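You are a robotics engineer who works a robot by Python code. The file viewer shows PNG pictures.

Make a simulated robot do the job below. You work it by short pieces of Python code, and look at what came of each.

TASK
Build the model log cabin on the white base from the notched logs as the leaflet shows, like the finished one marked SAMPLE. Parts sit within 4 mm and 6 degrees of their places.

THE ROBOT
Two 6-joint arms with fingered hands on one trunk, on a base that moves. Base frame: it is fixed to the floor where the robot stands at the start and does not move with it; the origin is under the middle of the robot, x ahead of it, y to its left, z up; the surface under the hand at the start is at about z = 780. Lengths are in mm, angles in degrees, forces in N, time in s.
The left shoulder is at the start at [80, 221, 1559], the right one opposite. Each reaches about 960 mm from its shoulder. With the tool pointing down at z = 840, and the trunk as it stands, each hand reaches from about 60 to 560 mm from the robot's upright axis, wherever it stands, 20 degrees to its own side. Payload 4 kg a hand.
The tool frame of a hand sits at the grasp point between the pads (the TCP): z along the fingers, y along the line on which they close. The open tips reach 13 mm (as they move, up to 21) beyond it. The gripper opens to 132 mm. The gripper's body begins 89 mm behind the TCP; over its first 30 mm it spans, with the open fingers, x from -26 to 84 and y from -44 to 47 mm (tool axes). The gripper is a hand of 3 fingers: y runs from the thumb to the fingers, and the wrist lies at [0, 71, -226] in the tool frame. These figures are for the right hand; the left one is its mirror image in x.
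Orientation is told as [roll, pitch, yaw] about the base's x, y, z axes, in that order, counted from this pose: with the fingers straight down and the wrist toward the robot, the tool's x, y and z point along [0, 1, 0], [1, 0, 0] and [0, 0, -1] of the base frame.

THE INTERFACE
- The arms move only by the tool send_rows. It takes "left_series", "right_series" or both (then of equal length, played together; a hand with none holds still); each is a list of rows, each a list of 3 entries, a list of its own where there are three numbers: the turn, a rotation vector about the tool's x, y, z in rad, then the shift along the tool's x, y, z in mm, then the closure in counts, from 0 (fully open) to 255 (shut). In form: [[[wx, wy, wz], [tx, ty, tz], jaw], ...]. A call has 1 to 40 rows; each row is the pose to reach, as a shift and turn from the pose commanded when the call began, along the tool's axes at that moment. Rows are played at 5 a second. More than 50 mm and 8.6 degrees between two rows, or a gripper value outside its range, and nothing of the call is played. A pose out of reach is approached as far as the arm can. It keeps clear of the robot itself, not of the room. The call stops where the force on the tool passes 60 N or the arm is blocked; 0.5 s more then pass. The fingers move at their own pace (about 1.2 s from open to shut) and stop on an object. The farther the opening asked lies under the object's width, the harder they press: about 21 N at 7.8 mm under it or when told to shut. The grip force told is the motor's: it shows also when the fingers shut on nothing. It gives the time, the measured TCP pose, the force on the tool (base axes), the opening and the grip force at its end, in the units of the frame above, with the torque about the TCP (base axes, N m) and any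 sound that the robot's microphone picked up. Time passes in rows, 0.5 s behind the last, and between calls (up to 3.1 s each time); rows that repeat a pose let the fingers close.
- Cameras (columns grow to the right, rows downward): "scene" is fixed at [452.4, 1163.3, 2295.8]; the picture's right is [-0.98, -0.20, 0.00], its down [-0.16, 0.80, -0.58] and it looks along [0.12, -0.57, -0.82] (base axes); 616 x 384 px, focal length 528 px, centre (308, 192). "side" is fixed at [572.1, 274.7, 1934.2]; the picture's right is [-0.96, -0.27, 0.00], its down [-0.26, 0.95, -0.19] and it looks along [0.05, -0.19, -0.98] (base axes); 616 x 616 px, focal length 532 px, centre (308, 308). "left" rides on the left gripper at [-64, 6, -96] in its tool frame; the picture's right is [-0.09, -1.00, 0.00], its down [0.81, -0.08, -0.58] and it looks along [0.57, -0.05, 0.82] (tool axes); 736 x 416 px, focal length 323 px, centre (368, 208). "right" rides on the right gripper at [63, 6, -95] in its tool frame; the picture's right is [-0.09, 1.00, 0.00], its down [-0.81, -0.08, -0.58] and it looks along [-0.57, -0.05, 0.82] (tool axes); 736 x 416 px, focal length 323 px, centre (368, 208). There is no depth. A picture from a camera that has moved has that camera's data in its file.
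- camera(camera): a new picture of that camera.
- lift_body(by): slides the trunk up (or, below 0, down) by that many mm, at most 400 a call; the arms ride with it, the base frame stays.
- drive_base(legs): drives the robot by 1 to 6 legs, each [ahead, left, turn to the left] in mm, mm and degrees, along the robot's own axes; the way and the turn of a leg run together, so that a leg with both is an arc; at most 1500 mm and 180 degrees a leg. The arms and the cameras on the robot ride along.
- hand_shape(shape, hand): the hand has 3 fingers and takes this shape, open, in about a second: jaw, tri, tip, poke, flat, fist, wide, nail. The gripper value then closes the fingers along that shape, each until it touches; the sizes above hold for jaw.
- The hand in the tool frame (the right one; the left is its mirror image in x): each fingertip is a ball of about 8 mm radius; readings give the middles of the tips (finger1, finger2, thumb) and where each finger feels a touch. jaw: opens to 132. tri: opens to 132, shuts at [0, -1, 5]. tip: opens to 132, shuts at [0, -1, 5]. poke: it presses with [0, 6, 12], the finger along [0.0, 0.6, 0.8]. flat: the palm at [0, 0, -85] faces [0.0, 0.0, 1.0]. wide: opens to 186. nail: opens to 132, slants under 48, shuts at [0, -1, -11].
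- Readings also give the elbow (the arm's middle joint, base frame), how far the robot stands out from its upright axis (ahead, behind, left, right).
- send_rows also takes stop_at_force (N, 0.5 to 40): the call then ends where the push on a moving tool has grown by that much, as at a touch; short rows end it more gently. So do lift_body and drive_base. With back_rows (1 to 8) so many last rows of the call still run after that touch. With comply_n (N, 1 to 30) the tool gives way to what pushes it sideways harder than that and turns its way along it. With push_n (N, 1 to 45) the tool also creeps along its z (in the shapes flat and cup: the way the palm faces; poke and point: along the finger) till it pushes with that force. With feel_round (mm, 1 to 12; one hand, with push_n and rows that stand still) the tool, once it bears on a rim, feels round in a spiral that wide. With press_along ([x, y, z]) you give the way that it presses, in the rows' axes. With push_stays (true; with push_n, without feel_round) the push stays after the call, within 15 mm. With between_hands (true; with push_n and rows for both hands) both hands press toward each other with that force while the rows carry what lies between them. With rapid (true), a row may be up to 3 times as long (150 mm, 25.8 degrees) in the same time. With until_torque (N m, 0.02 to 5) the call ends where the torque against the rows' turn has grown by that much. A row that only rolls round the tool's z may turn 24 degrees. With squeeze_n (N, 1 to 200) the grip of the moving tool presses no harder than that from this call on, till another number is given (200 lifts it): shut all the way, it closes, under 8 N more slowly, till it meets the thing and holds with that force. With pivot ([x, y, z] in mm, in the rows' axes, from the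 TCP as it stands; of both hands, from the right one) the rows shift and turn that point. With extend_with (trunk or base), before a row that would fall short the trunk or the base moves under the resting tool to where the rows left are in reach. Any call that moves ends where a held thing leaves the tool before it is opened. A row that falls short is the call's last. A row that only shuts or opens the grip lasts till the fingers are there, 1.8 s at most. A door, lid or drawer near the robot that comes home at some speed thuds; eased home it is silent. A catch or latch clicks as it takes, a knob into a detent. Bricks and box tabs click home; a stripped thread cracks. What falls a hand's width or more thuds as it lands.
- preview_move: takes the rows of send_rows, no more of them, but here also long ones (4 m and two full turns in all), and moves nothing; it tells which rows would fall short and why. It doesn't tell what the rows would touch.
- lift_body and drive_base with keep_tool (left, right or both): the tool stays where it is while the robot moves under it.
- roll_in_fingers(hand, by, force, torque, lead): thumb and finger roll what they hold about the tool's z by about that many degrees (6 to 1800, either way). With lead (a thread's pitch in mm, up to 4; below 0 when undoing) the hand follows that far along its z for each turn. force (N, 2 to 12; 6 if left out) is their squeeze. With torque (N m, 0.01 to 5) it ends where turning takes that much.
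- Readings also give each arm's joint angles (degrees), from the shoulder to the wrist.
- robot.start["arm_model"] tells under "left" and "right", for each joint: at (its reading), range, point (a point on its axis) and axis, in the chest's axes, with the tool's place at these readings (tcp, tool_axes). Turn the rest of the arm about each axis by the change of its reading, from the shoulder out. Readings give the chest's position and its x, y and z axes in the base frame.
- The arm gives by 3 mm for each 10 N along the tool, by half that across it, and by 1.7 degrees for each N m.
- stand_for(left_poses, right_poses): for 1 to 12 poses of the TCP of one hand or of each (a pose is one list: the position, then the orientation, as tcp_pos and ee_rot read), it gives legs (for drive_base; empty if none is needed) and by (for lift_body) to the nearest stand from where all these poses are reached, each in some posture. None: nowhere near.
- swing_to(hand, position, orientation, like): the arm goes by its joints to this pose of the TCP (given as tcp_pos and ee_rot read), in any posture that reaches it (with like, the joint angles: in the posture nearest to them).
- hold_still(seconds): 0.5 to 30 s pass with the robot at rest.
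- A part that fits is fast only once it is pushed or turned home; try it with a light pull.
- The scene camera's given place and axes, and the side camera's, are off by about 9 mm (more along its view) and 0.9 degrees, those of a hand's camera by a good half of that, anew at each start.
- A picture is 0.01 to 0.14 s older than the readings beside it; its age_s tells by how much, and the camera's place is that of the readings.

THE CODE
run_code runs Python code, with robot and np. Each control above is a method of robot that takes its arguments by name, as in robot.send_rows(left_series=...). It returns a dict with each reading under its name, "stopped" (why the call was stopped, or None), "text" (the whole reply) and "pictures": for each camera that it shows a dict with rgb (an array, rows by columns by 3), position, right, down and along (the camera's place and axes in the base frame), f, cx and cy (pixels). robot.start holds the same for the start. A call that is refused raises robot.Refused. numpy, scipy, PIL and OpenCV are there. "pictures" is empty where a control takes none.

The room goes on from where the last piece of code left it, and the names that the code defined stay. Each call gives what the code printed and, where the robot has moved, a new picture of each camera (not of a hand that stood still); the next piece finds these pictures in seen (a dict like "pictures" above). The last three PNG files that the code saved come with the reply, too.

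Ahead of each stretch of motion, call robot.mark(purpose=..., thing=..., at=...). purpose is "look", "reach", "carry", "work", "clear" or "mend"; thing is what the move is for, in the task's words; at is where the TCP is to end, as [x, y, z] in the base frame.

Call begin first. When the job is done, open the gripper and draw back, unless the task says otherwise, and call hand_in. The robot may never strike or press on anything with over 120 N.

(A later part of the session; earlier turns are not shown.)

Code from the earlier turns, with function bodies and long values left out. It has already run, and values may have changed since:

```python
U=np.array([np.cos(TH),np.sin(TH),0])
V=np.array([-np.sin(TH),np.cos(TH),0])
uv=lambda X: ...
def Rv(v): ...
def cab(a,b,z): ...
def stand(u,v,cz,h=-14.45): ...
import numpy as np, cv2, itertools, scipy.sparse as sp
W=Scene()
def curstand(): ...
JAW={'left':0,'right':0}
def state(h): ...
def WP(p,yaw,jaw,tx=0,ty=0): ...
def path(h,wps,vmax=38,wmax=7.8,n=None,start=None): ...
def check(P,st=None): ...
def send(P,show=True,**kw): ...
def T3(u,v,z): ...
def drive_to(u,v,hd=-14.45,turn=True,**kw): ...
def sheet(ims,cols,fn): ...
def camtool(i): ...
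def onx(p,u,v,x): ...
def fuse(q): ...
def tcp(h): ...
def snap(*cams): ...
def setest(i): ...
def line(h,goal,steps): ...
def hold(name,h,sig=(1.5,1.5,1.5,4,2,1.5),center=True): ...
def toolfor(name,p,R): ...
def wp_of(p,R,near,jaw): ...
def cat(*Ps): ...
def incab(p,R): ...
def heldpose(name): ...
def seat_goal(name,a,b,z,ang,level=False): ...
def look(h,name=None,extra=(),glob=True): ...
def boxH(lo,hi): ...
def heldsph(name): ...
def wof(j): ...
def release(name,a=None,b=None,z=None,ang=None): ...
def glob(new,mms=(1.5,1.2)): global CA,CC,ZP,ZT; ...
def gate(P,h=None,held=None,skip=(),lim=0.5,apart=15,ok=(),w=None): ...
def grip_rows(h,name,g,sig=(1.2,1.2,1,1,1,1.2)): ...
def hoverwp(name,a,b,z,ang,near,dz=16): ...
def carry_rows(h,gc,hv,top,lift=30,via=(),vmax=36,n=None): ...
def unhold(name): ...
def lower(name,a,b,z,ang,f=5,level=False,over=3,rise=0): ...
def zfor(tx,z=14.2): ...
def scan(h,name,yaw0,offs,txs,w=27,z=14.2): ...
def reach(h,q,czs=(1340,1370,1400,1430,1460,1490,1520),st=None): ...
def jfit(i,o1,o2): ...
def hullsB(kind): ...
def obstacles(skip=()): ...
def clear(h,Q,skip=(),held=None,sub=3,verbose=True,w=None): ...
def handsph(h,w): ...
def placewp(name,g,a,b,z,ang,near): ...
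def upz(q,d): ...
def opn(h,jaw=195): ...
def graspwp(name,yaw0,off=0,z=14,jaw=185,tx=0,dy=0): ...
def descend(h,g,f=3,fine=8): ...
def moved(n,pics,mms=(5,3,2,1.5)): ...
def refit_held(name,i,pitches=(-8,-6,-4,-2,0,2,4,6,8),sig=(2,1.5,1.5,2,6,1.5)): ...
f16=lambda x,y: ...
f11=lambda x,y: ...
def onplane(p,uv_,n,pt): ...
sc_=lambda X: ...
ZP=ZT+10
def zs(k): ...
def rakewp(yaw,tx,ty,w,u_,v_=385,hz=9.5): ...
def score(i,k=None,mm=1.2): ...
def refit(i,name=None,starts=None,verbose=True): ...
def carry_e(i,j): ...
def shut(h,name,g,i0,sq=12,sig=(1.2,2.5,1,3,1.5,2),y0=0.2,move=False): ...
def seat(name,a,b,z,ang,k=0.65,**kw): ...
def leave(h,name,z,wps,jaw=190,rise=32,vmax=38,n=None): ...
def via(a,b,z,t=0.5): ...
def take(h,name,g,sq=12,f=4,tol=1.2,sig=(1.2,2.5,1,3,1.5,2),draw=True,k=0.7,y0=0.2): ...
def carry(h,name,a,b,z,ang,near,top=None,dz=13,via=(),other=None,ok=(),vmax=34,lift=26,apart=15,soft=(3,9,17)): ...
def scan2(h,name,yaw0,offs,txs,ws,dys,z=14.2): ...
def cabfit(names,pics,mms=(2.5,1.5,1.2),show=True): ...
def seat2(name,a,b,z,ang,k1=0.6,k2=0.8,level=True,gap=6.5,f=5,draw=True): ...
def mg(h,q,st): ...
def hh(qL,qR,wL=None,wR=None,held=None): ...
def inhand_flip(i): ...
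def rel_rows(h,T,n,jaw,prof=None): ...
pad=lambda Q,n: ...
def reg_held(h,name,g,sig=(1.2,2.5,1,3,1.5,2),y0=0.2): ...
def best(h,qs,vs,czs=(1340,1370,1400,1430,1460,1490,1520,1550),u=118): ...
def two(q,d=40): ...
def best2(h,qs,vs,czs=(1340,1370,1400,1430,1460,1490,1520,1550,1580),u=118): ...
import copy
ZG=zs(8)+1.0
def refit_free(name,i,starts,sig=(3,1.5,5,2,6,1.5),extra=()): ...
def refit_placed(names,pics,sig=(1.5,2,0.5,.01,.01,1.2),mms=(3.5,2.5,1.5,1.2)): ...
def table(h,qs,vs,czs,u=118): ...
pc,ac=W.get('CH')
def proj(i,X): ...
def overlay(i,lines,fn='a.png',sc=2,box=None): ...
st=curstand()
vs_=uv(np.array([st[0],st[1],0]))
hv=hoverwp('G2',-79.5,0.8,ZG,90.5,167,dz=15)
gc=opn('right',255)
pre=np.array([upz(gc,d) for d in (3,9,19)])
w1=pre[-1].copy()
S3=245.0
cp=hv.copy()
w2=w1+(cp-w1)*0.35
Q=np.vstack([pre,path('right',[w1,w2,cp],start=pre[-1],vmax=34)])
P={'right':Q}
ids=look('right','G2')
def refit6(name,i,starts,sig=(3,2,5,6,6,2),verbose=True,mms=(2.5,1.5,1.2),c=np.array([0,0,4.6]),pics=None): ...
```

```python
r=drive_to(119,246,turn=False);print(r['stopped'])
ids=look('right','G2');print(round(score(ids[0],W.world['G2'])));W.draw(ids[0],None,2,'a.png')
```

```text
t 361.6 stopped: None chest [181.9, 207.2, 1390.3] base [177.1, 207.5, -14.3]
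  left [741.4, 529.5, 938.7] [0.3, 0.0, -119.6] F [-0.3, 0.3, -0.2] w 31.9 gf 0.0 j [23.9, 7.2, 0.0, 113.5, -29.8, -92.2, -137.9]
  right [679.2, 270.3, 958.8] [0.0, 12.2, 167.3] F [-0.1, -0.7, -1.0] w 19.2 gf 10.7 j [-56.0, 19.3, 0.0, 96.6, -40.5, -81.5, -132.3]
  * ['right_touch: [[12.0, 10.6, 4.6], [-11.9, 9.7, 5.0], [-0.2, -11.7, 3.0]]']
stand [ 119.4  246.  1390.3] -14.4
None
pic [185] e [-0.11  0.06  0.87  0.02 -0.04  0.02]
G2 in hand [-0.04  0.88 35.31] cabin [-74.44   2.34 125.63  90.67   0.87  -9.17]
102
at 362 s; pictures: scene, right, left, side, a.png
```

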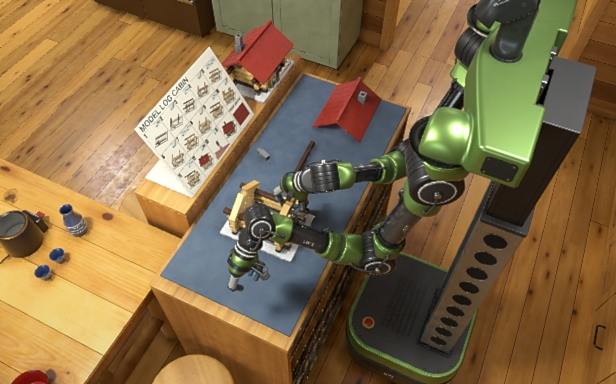

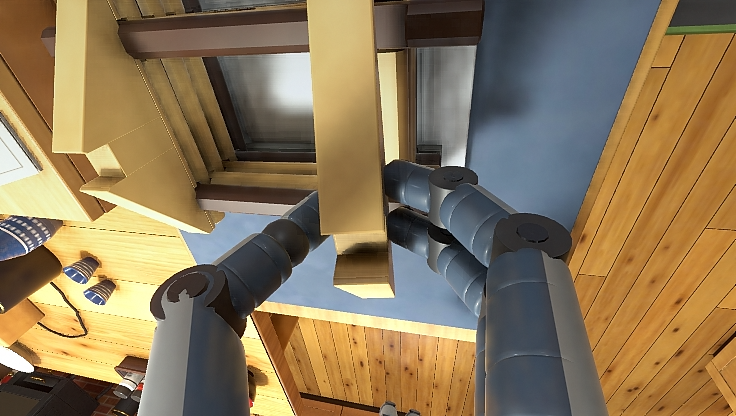

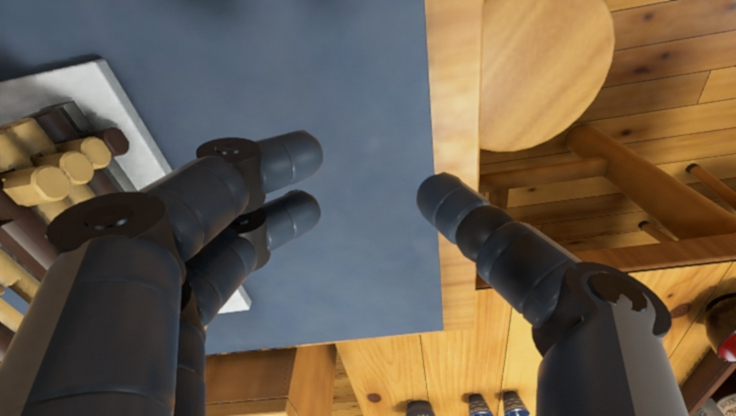

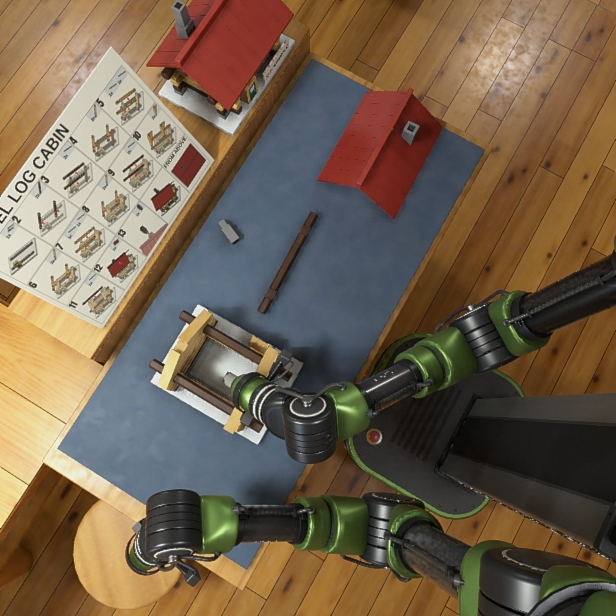

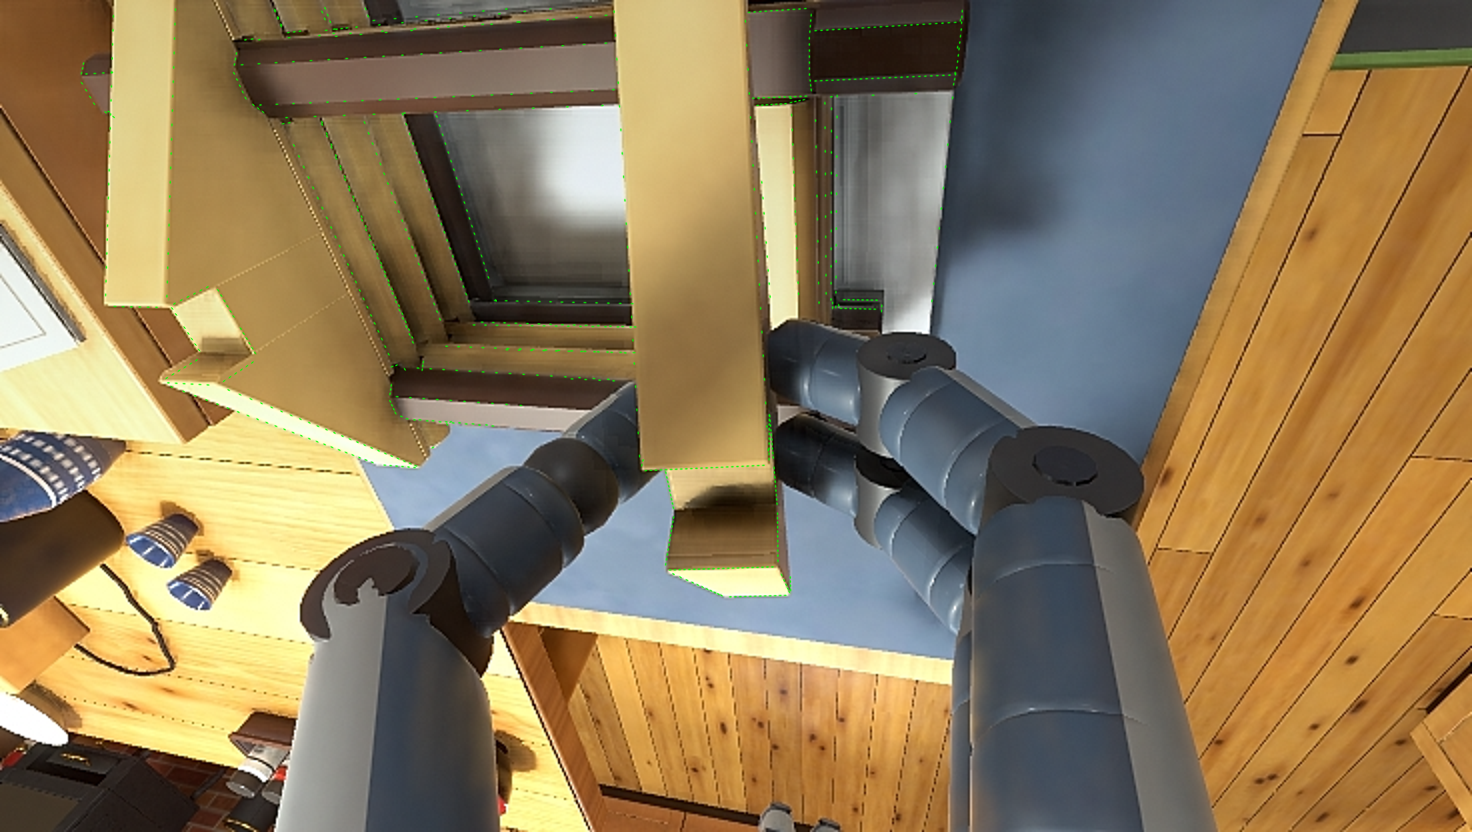

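```python
hv=hoverwp('G2',-79.5,0.6,ZG,90.4,167,dz=13);s=state('right')
Q=np.array([s+(hv-s)*t for t in(0.33,0.67,1.0)]);Q[:,6]=255;P={'right':Q};gate(P,'right',held='G2')
r=send(P)
ids=look('right','G2');print(round(score(ids[0],W.world['G2'])));W.draw(ids[0],None,2,'a.png')
```

```text
rows 3 arms apart 42 {'right': (np.float64(31.8), 2, 3, [52.0, 21.0, 92.0, -32.0, -83.0, -133.0])}
clear [('*DL1', 7.3, 2.0), ('*DL2', 7.8, 2.0), ('*LS6', 14.0, 2.0), ('*LW2', 25.0, 2.0), ('*LL2', 25.2, 2.0), ('*LS4', 34.1, 2.0), ('LS6', 37.5, 2.0)]
t 362.9 stopped: None chest [182.6, 208.7, 1390.0] base [177.1, 207.4, -14.3]
  left [741.9, 529.9, 937.5] [0.3, 0.0, -119.6] F [-0.6, 0.0, 0.2] w 31.9 gf 0.0 j [23.9, 7.2, 0.0, 113.5, -29.8, -92.2, -137.9]
  right [678.0, 268.9, 927.9] [-0.9, 3.3, 166.8] F [-0.4, 0.2, -0.2] w 19.2 gf 10.8 j [-52.5, 21.2, 0.0, 91.5, -32.1, -82.9, -133.0]
  * ['right_touch: [[12.0, 10.6, 5.3], [-12.1, 10.8, 4.5], [-0.3, -10.8, 2.5]]', "right joints allow a turn about the tool's z of: [60.0, -30.0]"]
pic [186] e [-0.01 -0.29  2.31 -0.03  0.02 -0.08]
G2 in hand [-0.14  0.81 35.46] cabin [-79.67   1.65  96.13  90.38   0.07  -0.21]
102
at 363 s; pictures: scene, right, side, a.png
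```

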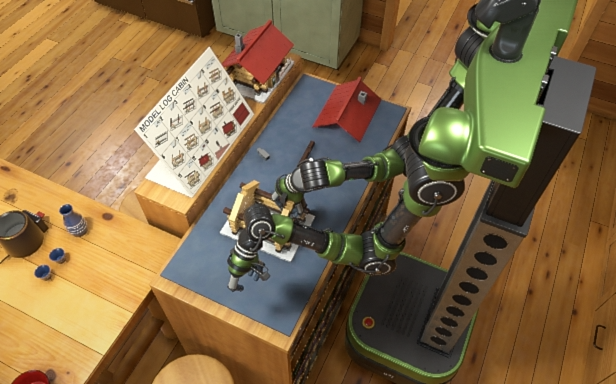

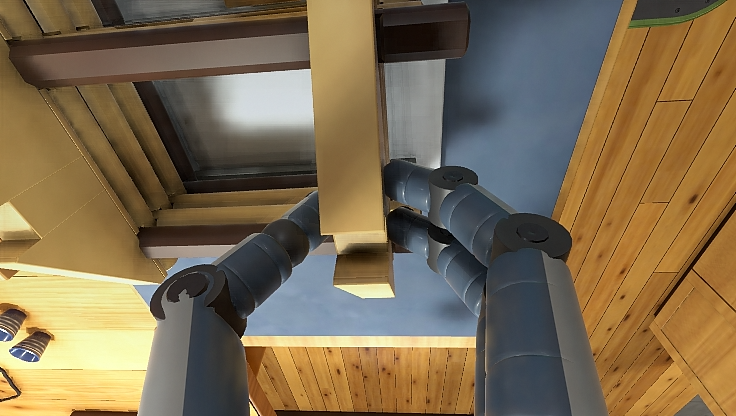

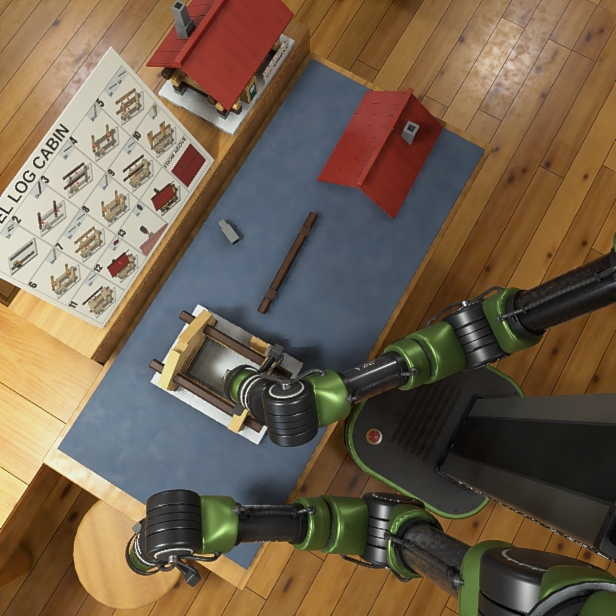

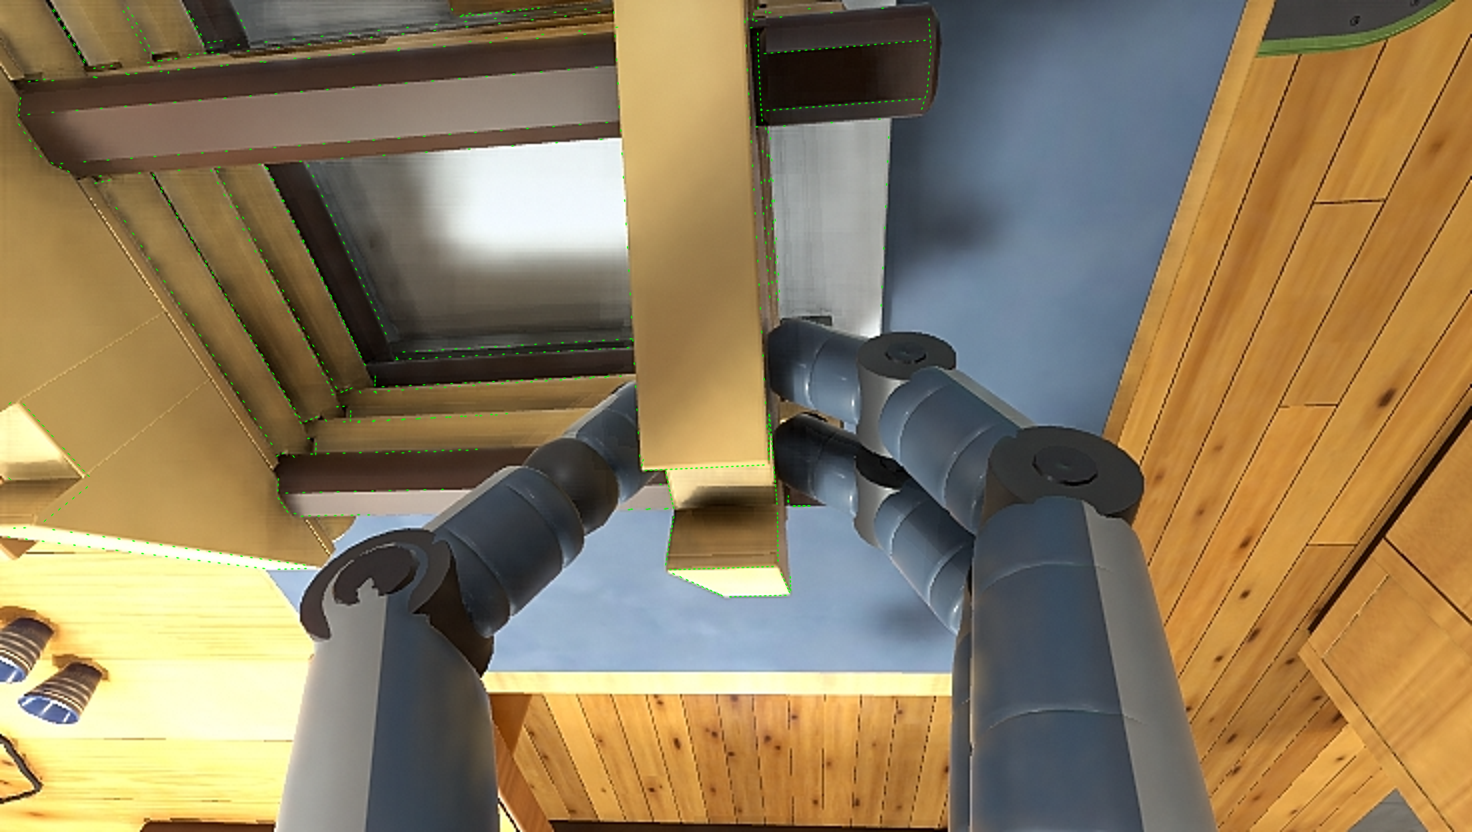

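```python
ids=seat2('G2',-79.5,0.5,ZG,90.4,f=4)
```

```text
pic [187] e [-0.32 -0.35  0.6   0.08  0.   -0.05]
G2 in hand [-0.18  0.82 35.48] cabin [-79.07   1.02  87.49  90.4    0.05  -0.15]
shift [-0.42 -0.33 -5.19  0.    0.    0.  ]
t 365.4 stopped: None chest [182.4, 208.7, 1390.0] base [177.1, 207.5, -14.3]
  left [741.9, 529.9, 937.6] [0.3, 0.0, -119.6] F [-0.4, 0.1, -0.4] w 31.9 gf 0.0 j [23.9, 7.2, 0.0, 113.5, -29.8, -92.2, -137.9]
  right [678.5, 268.4, 914.2] [-0.9, 3.3, 166.8] F [-0.5, -0.1, 2.4] w 19.3 gf 11.0 j [-52.4, 20.4, 0.0, 90.1, -32.2, -81.0, -131.9]
  * ['right_touch: [[12.0, 9.9, 5.0], [-11.6, 9.0, 5.2], [-0.3, -10.8, 3.4]]', "right joints allow a turn about the tool's z of: [60.0, -30.0]"]
height over seat -2.7 torque [-0.01, -0.02, -0.03]
pic [188] e [-0.06 -0.06  2.24 -0.03  0.08 -0.07]
G2 in hand [-0.25  0.98 35.1 ] cabin [-79.78   0.44  82.26  90.21  -0.28   0.31]
at 365 s; pictures: scene, right, side, a.png
```

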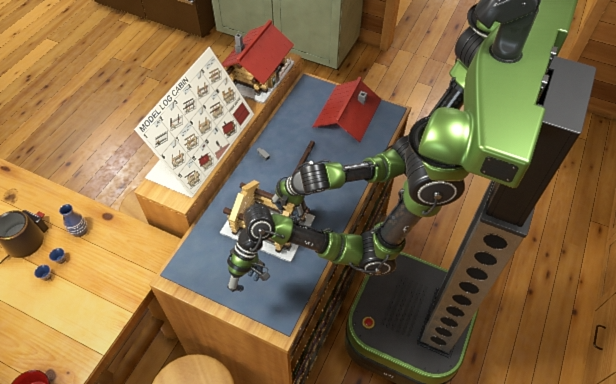

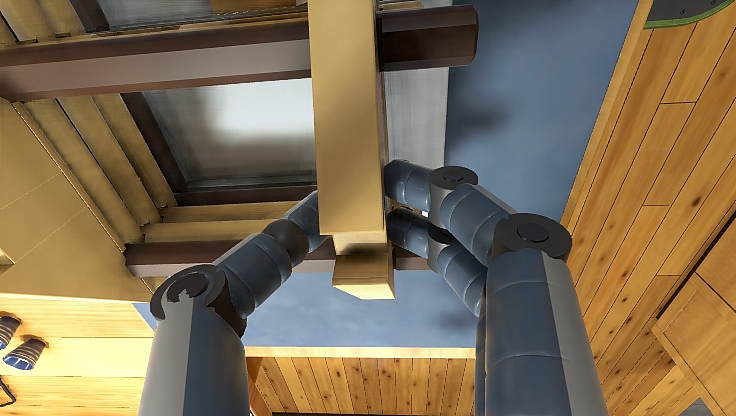

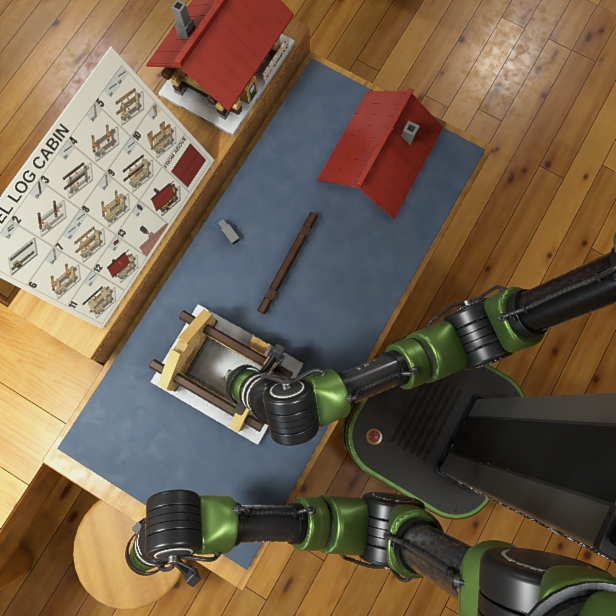

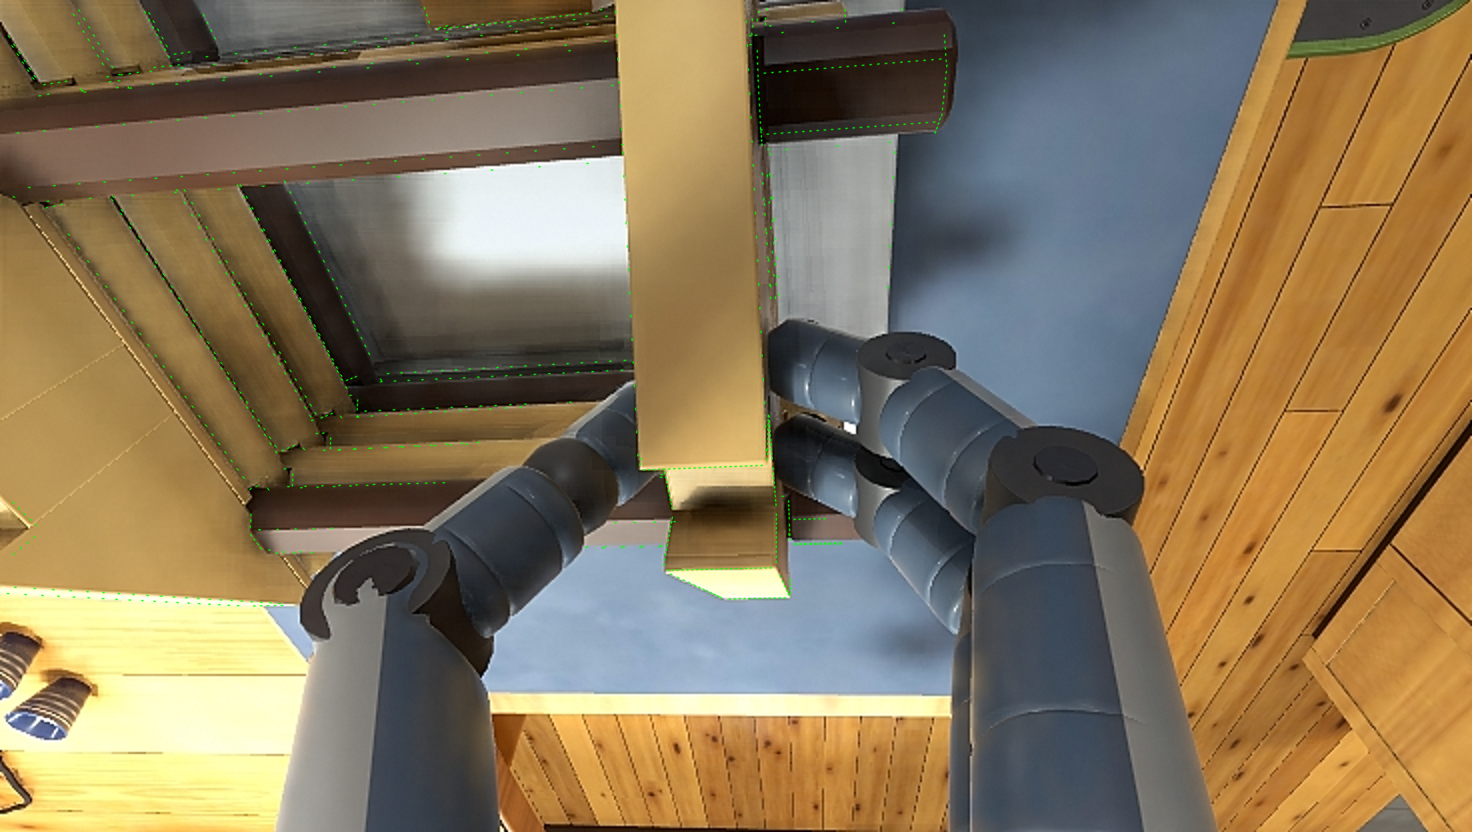

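```python
st=curstand()
for (u,v,z) in ((620,-80,960),(600,-100,970),(640,-60,960)):
    print(u,v,z,*[f"{y}:{mg('right',WP(T3(u,v,z),y,190),st)[0]:.0f}" for y in(120,130,140,150,160)])
PARKR=WP(T3(620,-85,960),138,185)
s=state('right');m=WP(T3(600,300,982),163,190)
QR=leave('right','G2',82.3,[m,PARKR],jaw=188,rise=46)
gl=graspwp('DL3',-193,0,15.0,188);hl=upz(gl,28)
l1=WP(T3(610,560,985),-140,188);l2=WP(T3(660,320,985),-172,188);l3=upz(gl,85);l3[:3]+=35*V
QL=path('left',[l1,l2,l3,hl],vmax=36)
print(len(QR),len(QL))
for d in(0,2,3,4,5):
    QL2=np.vstack([np.tile(state('left'),(d,1)),QL]) if d else QL
    QL2[:d,6]=JAW['left'];n=max(len(QR),len(QL2));P={'left':pad(QL2,n),'right':pad(QR,n)};print(d,end=' ');check(P)
clear('left',QL);clear('right',QR);print(QL.round(0));print(QR.round(0))
```

```text
620 -80 960 120:21 130:12 140:3 150:-7 160:0
600 -100 970 120:18 130:9 140:-1 150:-6 160:3
640 -60 960 120:23 130:15 140:6 150:-4 160:-3
17 19
0 rows 19 arms apart 6 {'left': (np.float64(15.1), 4, 7, [-37.0, 21.0, 76.0, 27.0, -67.0, 136.0]), 'right': (np.float64(4.1), 16, 6, [-13.0, 4.0, 122.0, -10.0, -87.0, -168.0])}
2 rows 21 arms apart 45 {'left': (np.float64(15.1), 6, 7, [-37.0, 21.0, 76.0, 27.0, -67.0, 136.0]), 'right': (np.float64(4.1), 16, 6, [-13.0, 4.0, 122.0, -10.0, -87.0, -168.0])}
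3 rows 22 arms apart 45 {'left': (np.float64(15.1), 7, 7, [-37.0, 21.0, 76.0, 27.0, -67.0, 136.0]), 'right': (np.float64(4.1), 16, 6, [-13.0, 4.0, 122.0, -10.0, -87.0, -168.0])}
4 rows 23 arms apart 45 {'left': (np.float64(15.1), 8, 7, [-37.0, 21.0, 76.0, 27.0, -67.0, 136.0]), 'right': (np.float64(4.1), 16, 6, [-13.0, 4.0, 122.0, -10.0, -87.0, -168.0])}
5 rows 24 arms apart 45 {'left': (np.float64(15.1), 9, 7, [-37.0, 21.0, 76.0, 27.0, -67.0, 136.0]), 'right': (np.float64(4.1), 16, 6, [-13.0, 4.0, 122.0, -10.0, -87.0, -168.0])}
clear [('DL3', 20.0, 18.0), ('table', 30.1, 18.0), ('G2', 30.7, 7.0)]
clear [('G2', 6.0, 0.0), ('LS6', 29.3, 0.0), ('DL2', 32.5, 0.0), ('DL1', 35.8, 0.0)]
[[ 740.  514.  945. -122.    0.    0.  190.]
 [ 738.  483.  960. -127.    0.    0.  189.]
 [ 735.  451.  973. -131.    0.    0.  189.]
 [ 732.  418.  982. -136.    0.    0.  188.]
 [ 730.  383.  985. -141.    0.    0.  188.]
 [ 728.  349.  985. -146.    0.    0.  188.]
 [ 726.  314.  985. -150.    0.    0.  188.]
 [ 725.  279.  985. -154.    0.    0.  188.]
 [ 724.  245.  985. -159.    0.    0.  188.]
 [ 722.  210.  985. -163.    0.    0.  188.]
 [ 721.  175.  985. -168.    0.    0.  188.]
 [ 719.  140.  985. -173.    0.    0.  188.]
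 [ 717.  108.  974. -178.    0.    0.  188.]
 [ 716.   80.  954. -184.    0.    0.  188.]
 [ 714.   54.  930. -188.    0.    0.  188.]
 [ 712.   31.  904. -191.    0.    0.  188.]
 [ 709.   10.  877. -191.    0.    0.  188.]
 [ 705.   -8.  848. -191.    0.    0.  188.]
 [ 702.  -15.  832. -191.    0.    0.  188.]]
[[ 679.  268.  916.  167.    3.   -1.  188.]
 [ 679.  268.  935.  167.    3.   -1.  188.]
 [ 677.  260.  969.  167.    3.   -1.  188.]
 [ 671.  224.  977.  166.    2.   -0.  189.]
 [ 664.  187.  980.  165.    1.   -0.  190.]
 [ 658.  150.  982.  163.    0.   -0.  190.]
 [ 651.  113.  982.  162.    0.    0.  190.]
 [ 643.   76.  982.  160.    0.    0.  190.]
 [ 636.   39.  982.  158.    0.    0.  190.]
 [ 629.    2.  981.  156.    0.    0.  190.]
 [ 622.  -35.  980.  154.    0.    0.  189.]
 [ 614.  -72.  978.  151.    0.    0.  189.]
 [ 607. -109.  976.  149.    0.    0.  188.]
 [ 599. -146.  972.  146.    0.    0.  188.]
 [ 591. -182.  968.  143.    0.    0.  187.]
 [ 583. -219.  963.  140.    0.    0.  186.]
 [ 579. -237.  960.  138.    0.    0.  185.]]
at 365 s; pictures: none, as the robot has not moved
```

```python
PARKR=WP(T3(630,-65,960),126,195)
m=WP(T3(600,300,984),160,190)
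QR=leave('right',None,0,[m,PARKR],jaw=188,rise=46)
d=3;QL2=np.vstack([np.tile(state('left'),(d,1)),QL]);QL2[:d,6]=JAW['left'];n=max(len(QR),len(QL2));P={'left':pad(QL2,n),'right':pad(QR,n)}
gate(P,ok=('G2',))
robot.mark(purpose='reach',thing='dark long log (ridge)',at=[float(x) for x in gl[:3]])
r=send(P)
ids=look('left',None,extra=('side','scene'));W.draw(ids[0],None,2,'a.png')
refit_placed(['G1','G2'],ids[1:],sig=(1,1,0.3,.01,.01,0.6),mms=(2.5,1.5)) if False else None
W.fit(ids[1:2],mms=(2,1.5),cams=False,dims=False,free=[]);W.draw(ids[1],(130,280,330,460),5,'b.png')
```

```text
rows 22 arms apart 45 {'left': (np.float64(15.1), 7, 7, [-37.0, 21.0, 76.0, 27.0, -67.0, 136.0]), 'right': (np.float64(17.7), 15, 5, [-7.0, 6.0, 120.0, -20.0, -90.0, -154.0])}
clear [('DL3', 20.0, 21.0), ('table', 30.1, 21.0), ('G2', 30.7, 10.0)]
clear [('G2', 6.0, 0.0), ('LS6', 29.3, 0.0), ('DL2', 32.5, 0.0), ('DL1', 35.8, 0.0)]
t 371.9 stopped: None chest [182.4, 206.0, 1390.6] base [177.1, 207.4, -14.3]
  left [702.3, -15.3, 832.7] [0.1, 0.1, 168.8] F [-0.1, 0.4, 0.3] w 33.1 gf 0.0 j [-37.2, 21.0, 0.0, 76.3, -27.0, -67.0, -135.7]
  right [596.2, -220.8, 955.7] [0.3, -0.2, 126.1] F [0.3, 0.0, 0.4] w 33.2 gf 0.0 j [6.6, 5.5, 0.0, 118.7, -20.6, -89.3, -153.4]
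  * ["left joints allow a turn about the tool's z of: [30.0, -130.0]", "right joints allow a turn about the tool's z of: [50.0, -20.0]"]
pic [189, 190, 191] e [ 0.07  0.22 -0.19  0.03 -0.02  0.02]
at 372 s; pictures: scene, right, left, side, a.png, b.png
```

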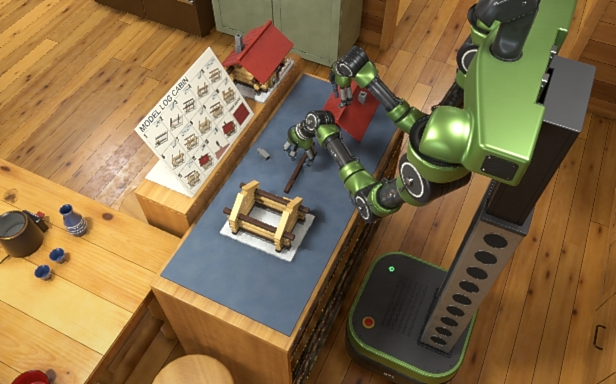

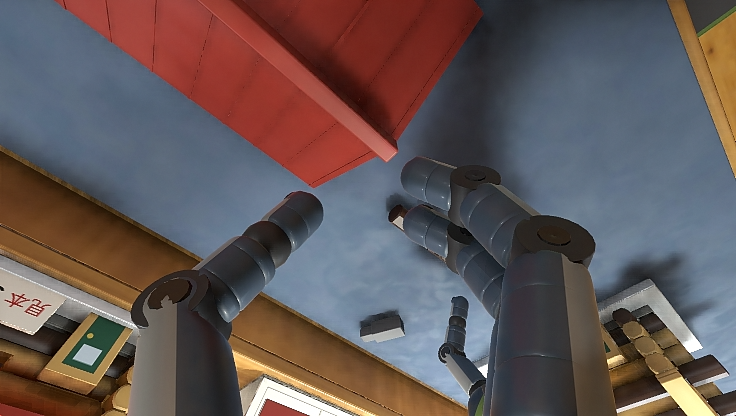

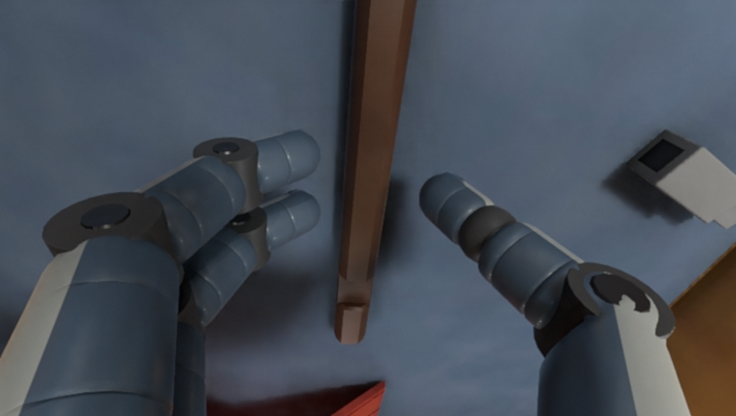

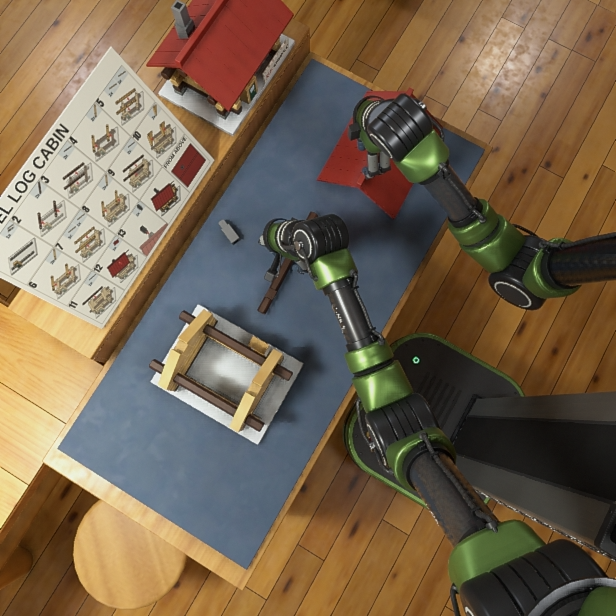

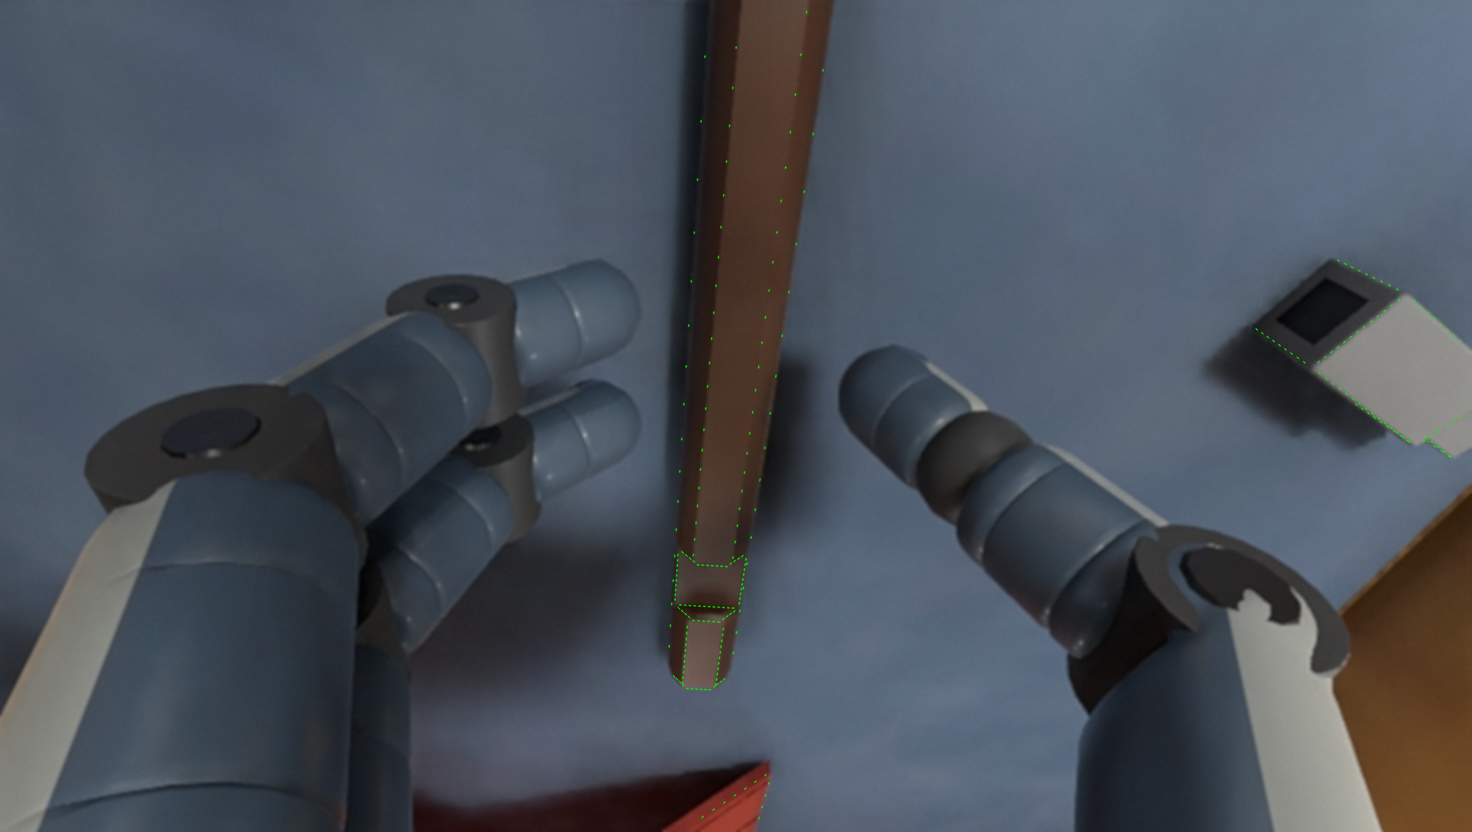

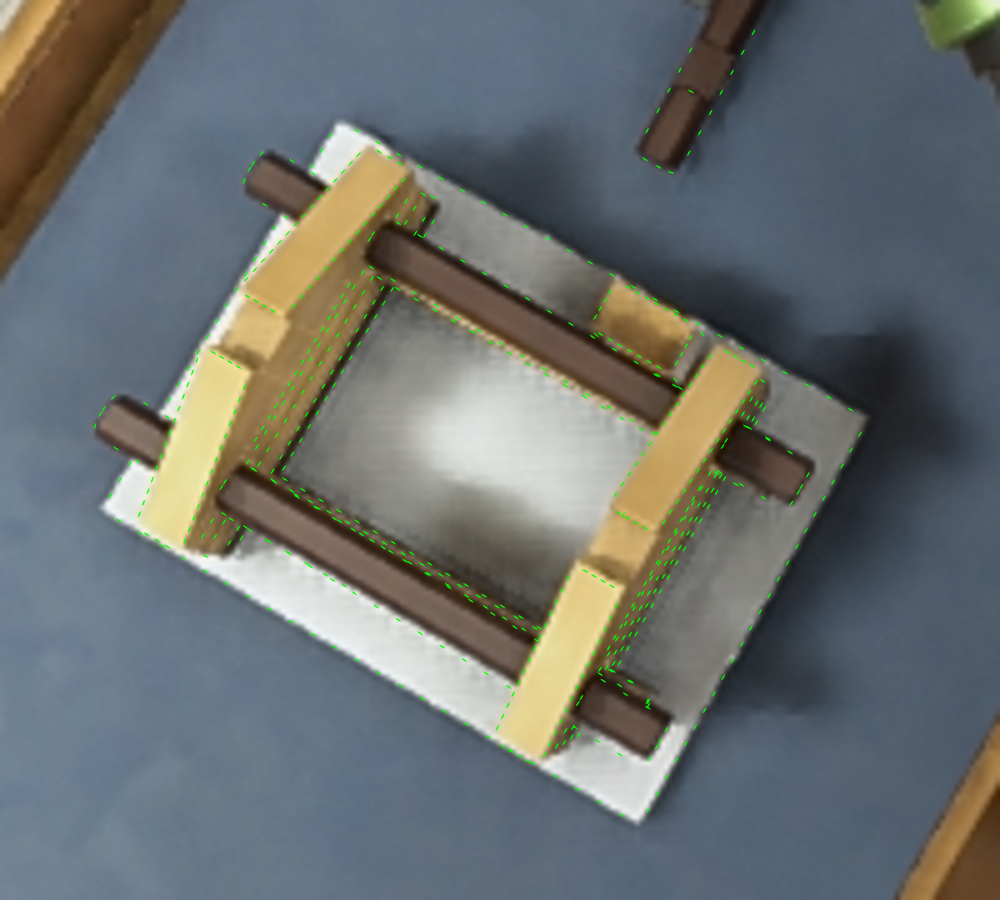

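```python
p0,a0=W.get('DL3');W.fit([189],mms=(3,2,1.5,1.2),cams=False,dims=False,free=[W.world['DL3']]);setest(189);p1,a1=W.get('DL3');print((p1-p0).round(2),round(a1-a0,2),W.pics[189]['e'].round(2))
gl=graspwp('DL3',-193,0,14.9,188)
ids=take('left','DL3',gl,sq=9)
```

```text
[1.01 1.   0.  ] -0.1 [ 0.79 -0.04 -0.87  0.05 -0.03 -0.05]
clear [('table', 2.0, 8.0), ('DL3', 6.9, 8.0)]
shift [  0.1   1.1 -27.9  -0.1  -0.1  -0. ]
t 374.1 stopped: None chest [182.3, 205.9, 1390.6] base [177.1, 207.4, -14.3]
  left [703.0, -15.0, 806.5] [0.1, 0.1, 168.7] F [0.2, -0.6, -0.2] w 33.1 gf 0.0 j [-37.1, 21.1, 0.0, 71.6, -27.9, -62.9, -133.5]
  right [596.2, -220.9, 955.6] [0.3, -0.2, 126.1] F [-0.9, -0.7, 1.1] w 33.2 gf 0.1 j [6.6, 5.5, 0.0, 118.7, -20.5, -89.3, -153.4]
  * ["left joints allow a turn about the tool's z of: [30.0, -100.0]"]
pic [192] e [ 1.09  0.61 -1.02  0.    0.01 -0.  ]
left to go [-0.6  0.7 -1.2 -0.1 -0.1 -0. ]
t 375.5 stopped: None chest [182.5, 205.8, 1390.6] base [177.1, 207.4, -14.3]
  left [702.8, -14.9, 805.2] [0.1, 0.1, 168.8] F [0.7, 0.1, 0.4] w 15.5 gf 9.4 j [-37.1, 21.1, 0.0, 71.5, -28.0, -62.8, -133.4]
  right [596.3, -221.0, 955.5] [0.3, -0.3, 126.1] F [0.5, 0.0, -0.2] w 33.2 gf 0.1 j [6.6, 5.5, 0.0, 118.7, -20.5, -89.3, -153.4]
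  * ['left_touch: [[-12.9, 10.3, 5.1], [10.8, 9.9, 5.0], [0.3, -9.6, 5.4]]', "left joints allow a turn about the tool's z of: [30.0, -100.0]"]
DL3 in hand [0.26 0.01 5.54] cabin [   8.45 -269.71   -9.87   92.96   -0.25   -0.74] score 52
at 376 s; pictures: scene, left, side, a.png
```

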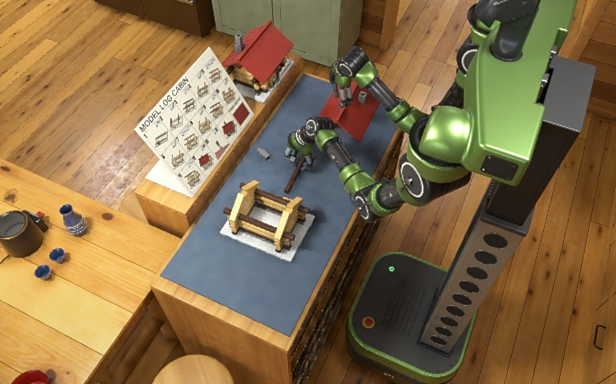

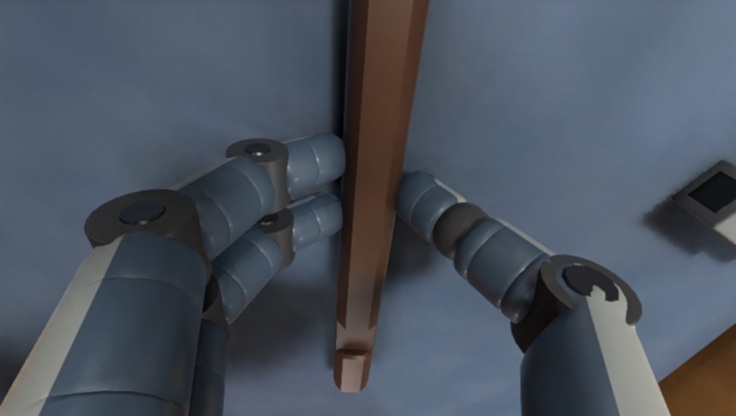

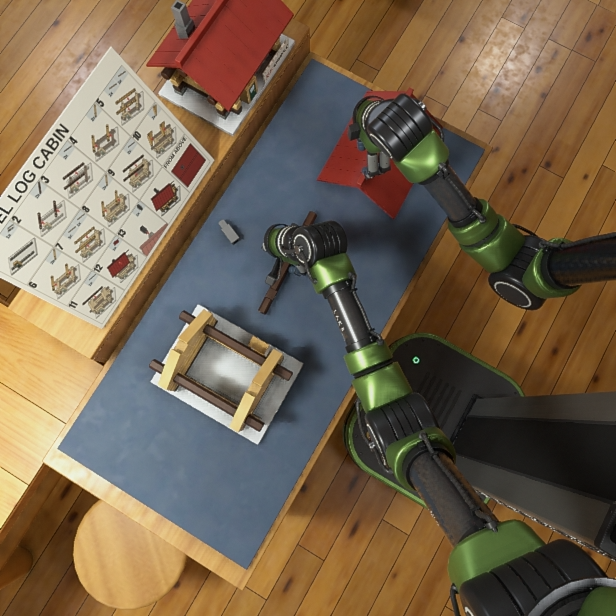

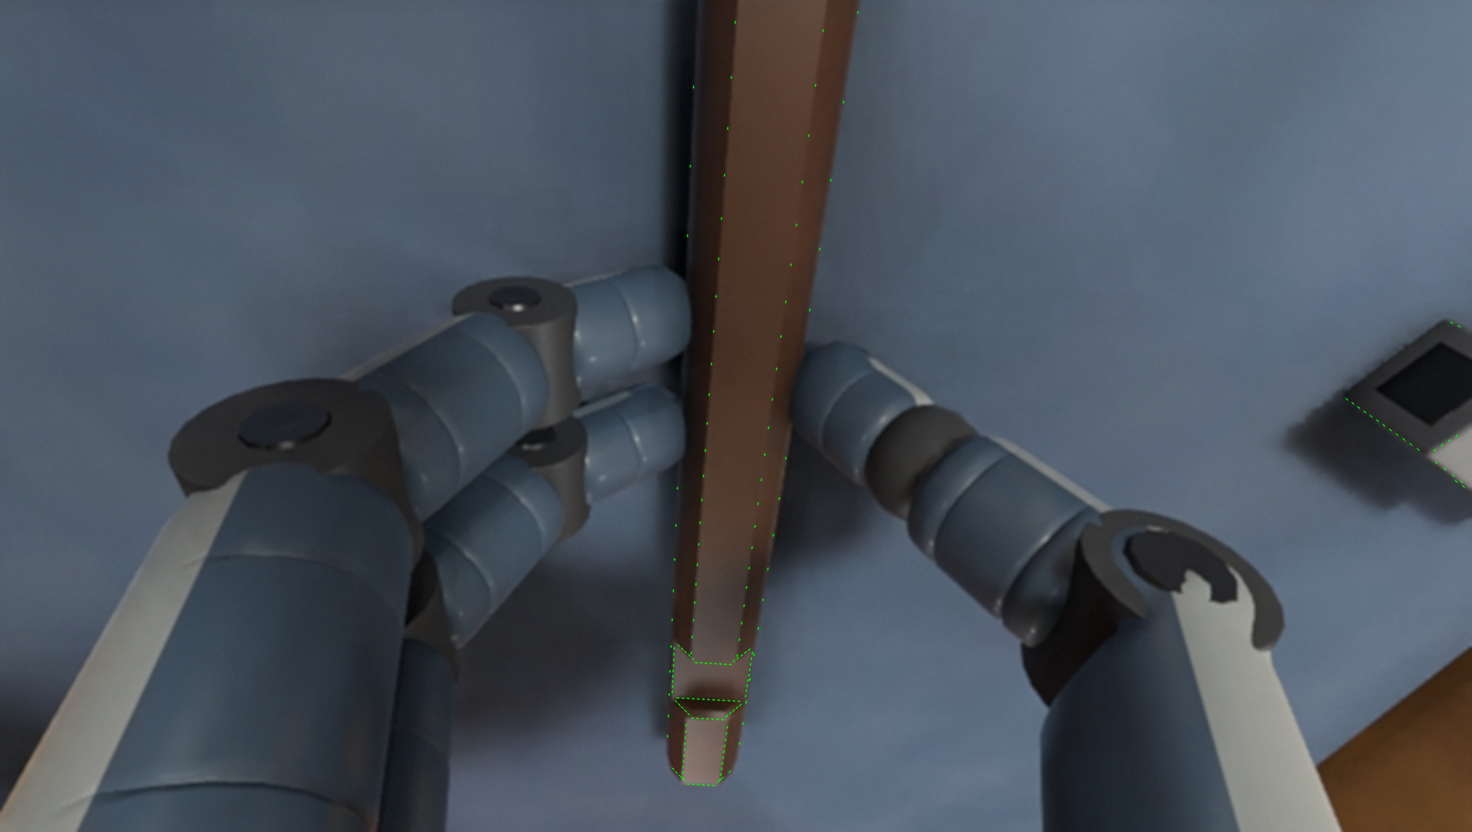

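```python
for (v,z) in((260,930),(300,965),(340,975),(430,980)):
    for y in(-150,-140,-130,-120):
        q=WP(T3(678,v,z),y,255);print(v,z,y,*[f"{mg('left',q,stand(119,sv,1390))[0]:.0f}" for sv in(246,160,80,0,-80,-160)])
print(uv(state('right')[:3]))
print('chimney',[ (ty,round(mg('left',WP(pc+[0,0,16],ac-270,190,0,ty),stand(119,-150,1390))[0])) for ty in(-20,-15,-10,0,10,15,20)])
```

```text
260 930 -150 16 19 22 27 23 15
260 930 -140 10 13 17 22 27 24
260 930 -130 5 8 12 17 23 28
260 930 -120 -1 2 7 12 18 23
300 965 -150 13 16 20 24 17 10
300 965 -140 8 11 15 20 24 19
300 965 -130 2 6 10 15 21 26
300 965 -120 -3 1 5 11 16 22
340 975 -150 13 16 20 20 13 6
340 975 -140 8 12 16 21 22 15
340 975 -130 3 7 12 17 22 25
340 975 -120 -3 2 7 12 18 24
430 980 -150 16 20 19 12 5 -1
430 980 -140 11 16 21 21 14 9
430 980 -130 7 12 17 22 24 19
430 980 -120 1 7 12 18 24 28
[632.6 -65.2 955.5]
chimney [(-20, -35), (-15, -25), (-10, -15), (0, 3), (10, 19), (15, 26), (20, 32)]
at 376 s; pictures: none, as the robot has not moved
```

```python
gc=opn('left',255);pre=np.array([upz(gc,d) for d in (3,9,19)])
hp=WP(T3(680,280,950),-145,255);w1=upz(pre[-1],32);w1[3]+=5;w2=w1+(hp-w1)*0.45;w2[2]=925
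Q=np.vstack([pre,path('left',[w1,w2,hp],start=pre[-1],vmax=30)]);print(Q.round(0))
P={'left':Q};gate(P,'left',held='DL3')
ZR=ZG+45.7-4.4;print(ZR)
robot.mark(purpose='carry',thing='dark long log (ridge)',at=[float(x) for x in cab(0,0,ZP+ZR+15)])
r=send(P)
if not r['stopped'] and r['left_grip_width']>12:
    r=drive_to(119,-150,keep_tool='left');print(r['stopped'])
ids=look('left','DL3');W.draw(ids[0],None,2,'a.png')
```

```text
[[ 703.  -15.  807. -191.    0.    0.  255.]
 [ 703.  -15.  813. -191.    0.    0.  255.]
 [ 703.  -15.  823. -191.    0.    0.  255.]
 [ 703.  -15.  836. -189.    0.    0.  255.]
 [ 703.  -14.  863. -185.    0.    0.  255.]
 [ 706.   -3.  886. -180.    0.    0.  255.]
 [ 709.   14.  906. -175.    0.    0.  255.]
 [ 714.   34.  923. -169.    0.    0.  255.]
 [ 718.   53.  934. -162.    0.    0.  255.]
 [ 722.   73.  944. -155.    0.    0.  255.]
 [ 726.   92.  949. -148.    0.    0.  255.]
 [ 728.  101.  950. -145.    0.   -0.  255.]]
rows 12 arms apart 67 {'left': (np.float64(11.4), 11, 6, [-29.0, 21.0, 96.0, 40.0, -104.0, 116.0])}
clear [('*table', 2.1, 0.0), ('table', 5.2, 0.0), ('*G2', 29.0, 11.0)]
123.6
t 378.5 stopped: None chest [182.4, 206.2, 1390.6] base [177.1, 207.5, -14.3]
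  left [728.2, 100.0, 948.4] [-0.3, 0.0, -145.2] F [0.2, 0.5, -0.4] w 15.6 gf 8.9 j [-29.3, 21.4, 0.0, 95.6, -40.5, -103.5, -116.3]
  right [596.2, -220.7, 955.8] [0.3, -0.2, 126.1] F [0.7, -0.5, -0.5] w 33.2 gf 0.1 j [6.6, 5.5, 0.0, 118.7, -20.5, -89.3, -153.4]
  * ['left_touch: [[-11.8, 10.5, 5.4], [11.2, 10.1, 5.5], [-0.4, -10.0, 4.9]]', "left joints allow a turn about the tool's z of: [60.0, -20.0]"]
t 387.0 stopped: None chest [83.6, -174.6, 1390.4] base [81.1, -174.0, -14.4]
  left [729.1, 102.6, 950.4] [-0.5, -0.1, -145.2] F [-0.5, -0.3, -0.2] w 14.9 gf 8.9 j [19.5, 16.5, 0.0, 103.0, -18.9, -83.7, -154.6]
  right [499.0, -601.4, 955.1] [0.3, -0.2, 126.2] F [0.0, 0.8, -0.4] w 33.2 gf 0.1 j [6.7, 5.6, 0.0, 118.7, -20.5, -89.3, -153.5]
  * ['left_touch: [[-11.7, 8.3, 5.2], [11.5, 8.3, 6.0], [-0.6, -10.7, 6.4]]']
stand [ 119.5 -148.2 1390.4] -14.2
None
pic [194] e [-0.34  0.65 -0.28 -0.04  0.02 -0.03]
DL3 in hand [ 0.59 -0.85 15.4 ] cabin [   6.98 -148.84  135.34  138.68   -0.54    1.23]
at 387 s; pictures: scene, right, left, side, a.png
```

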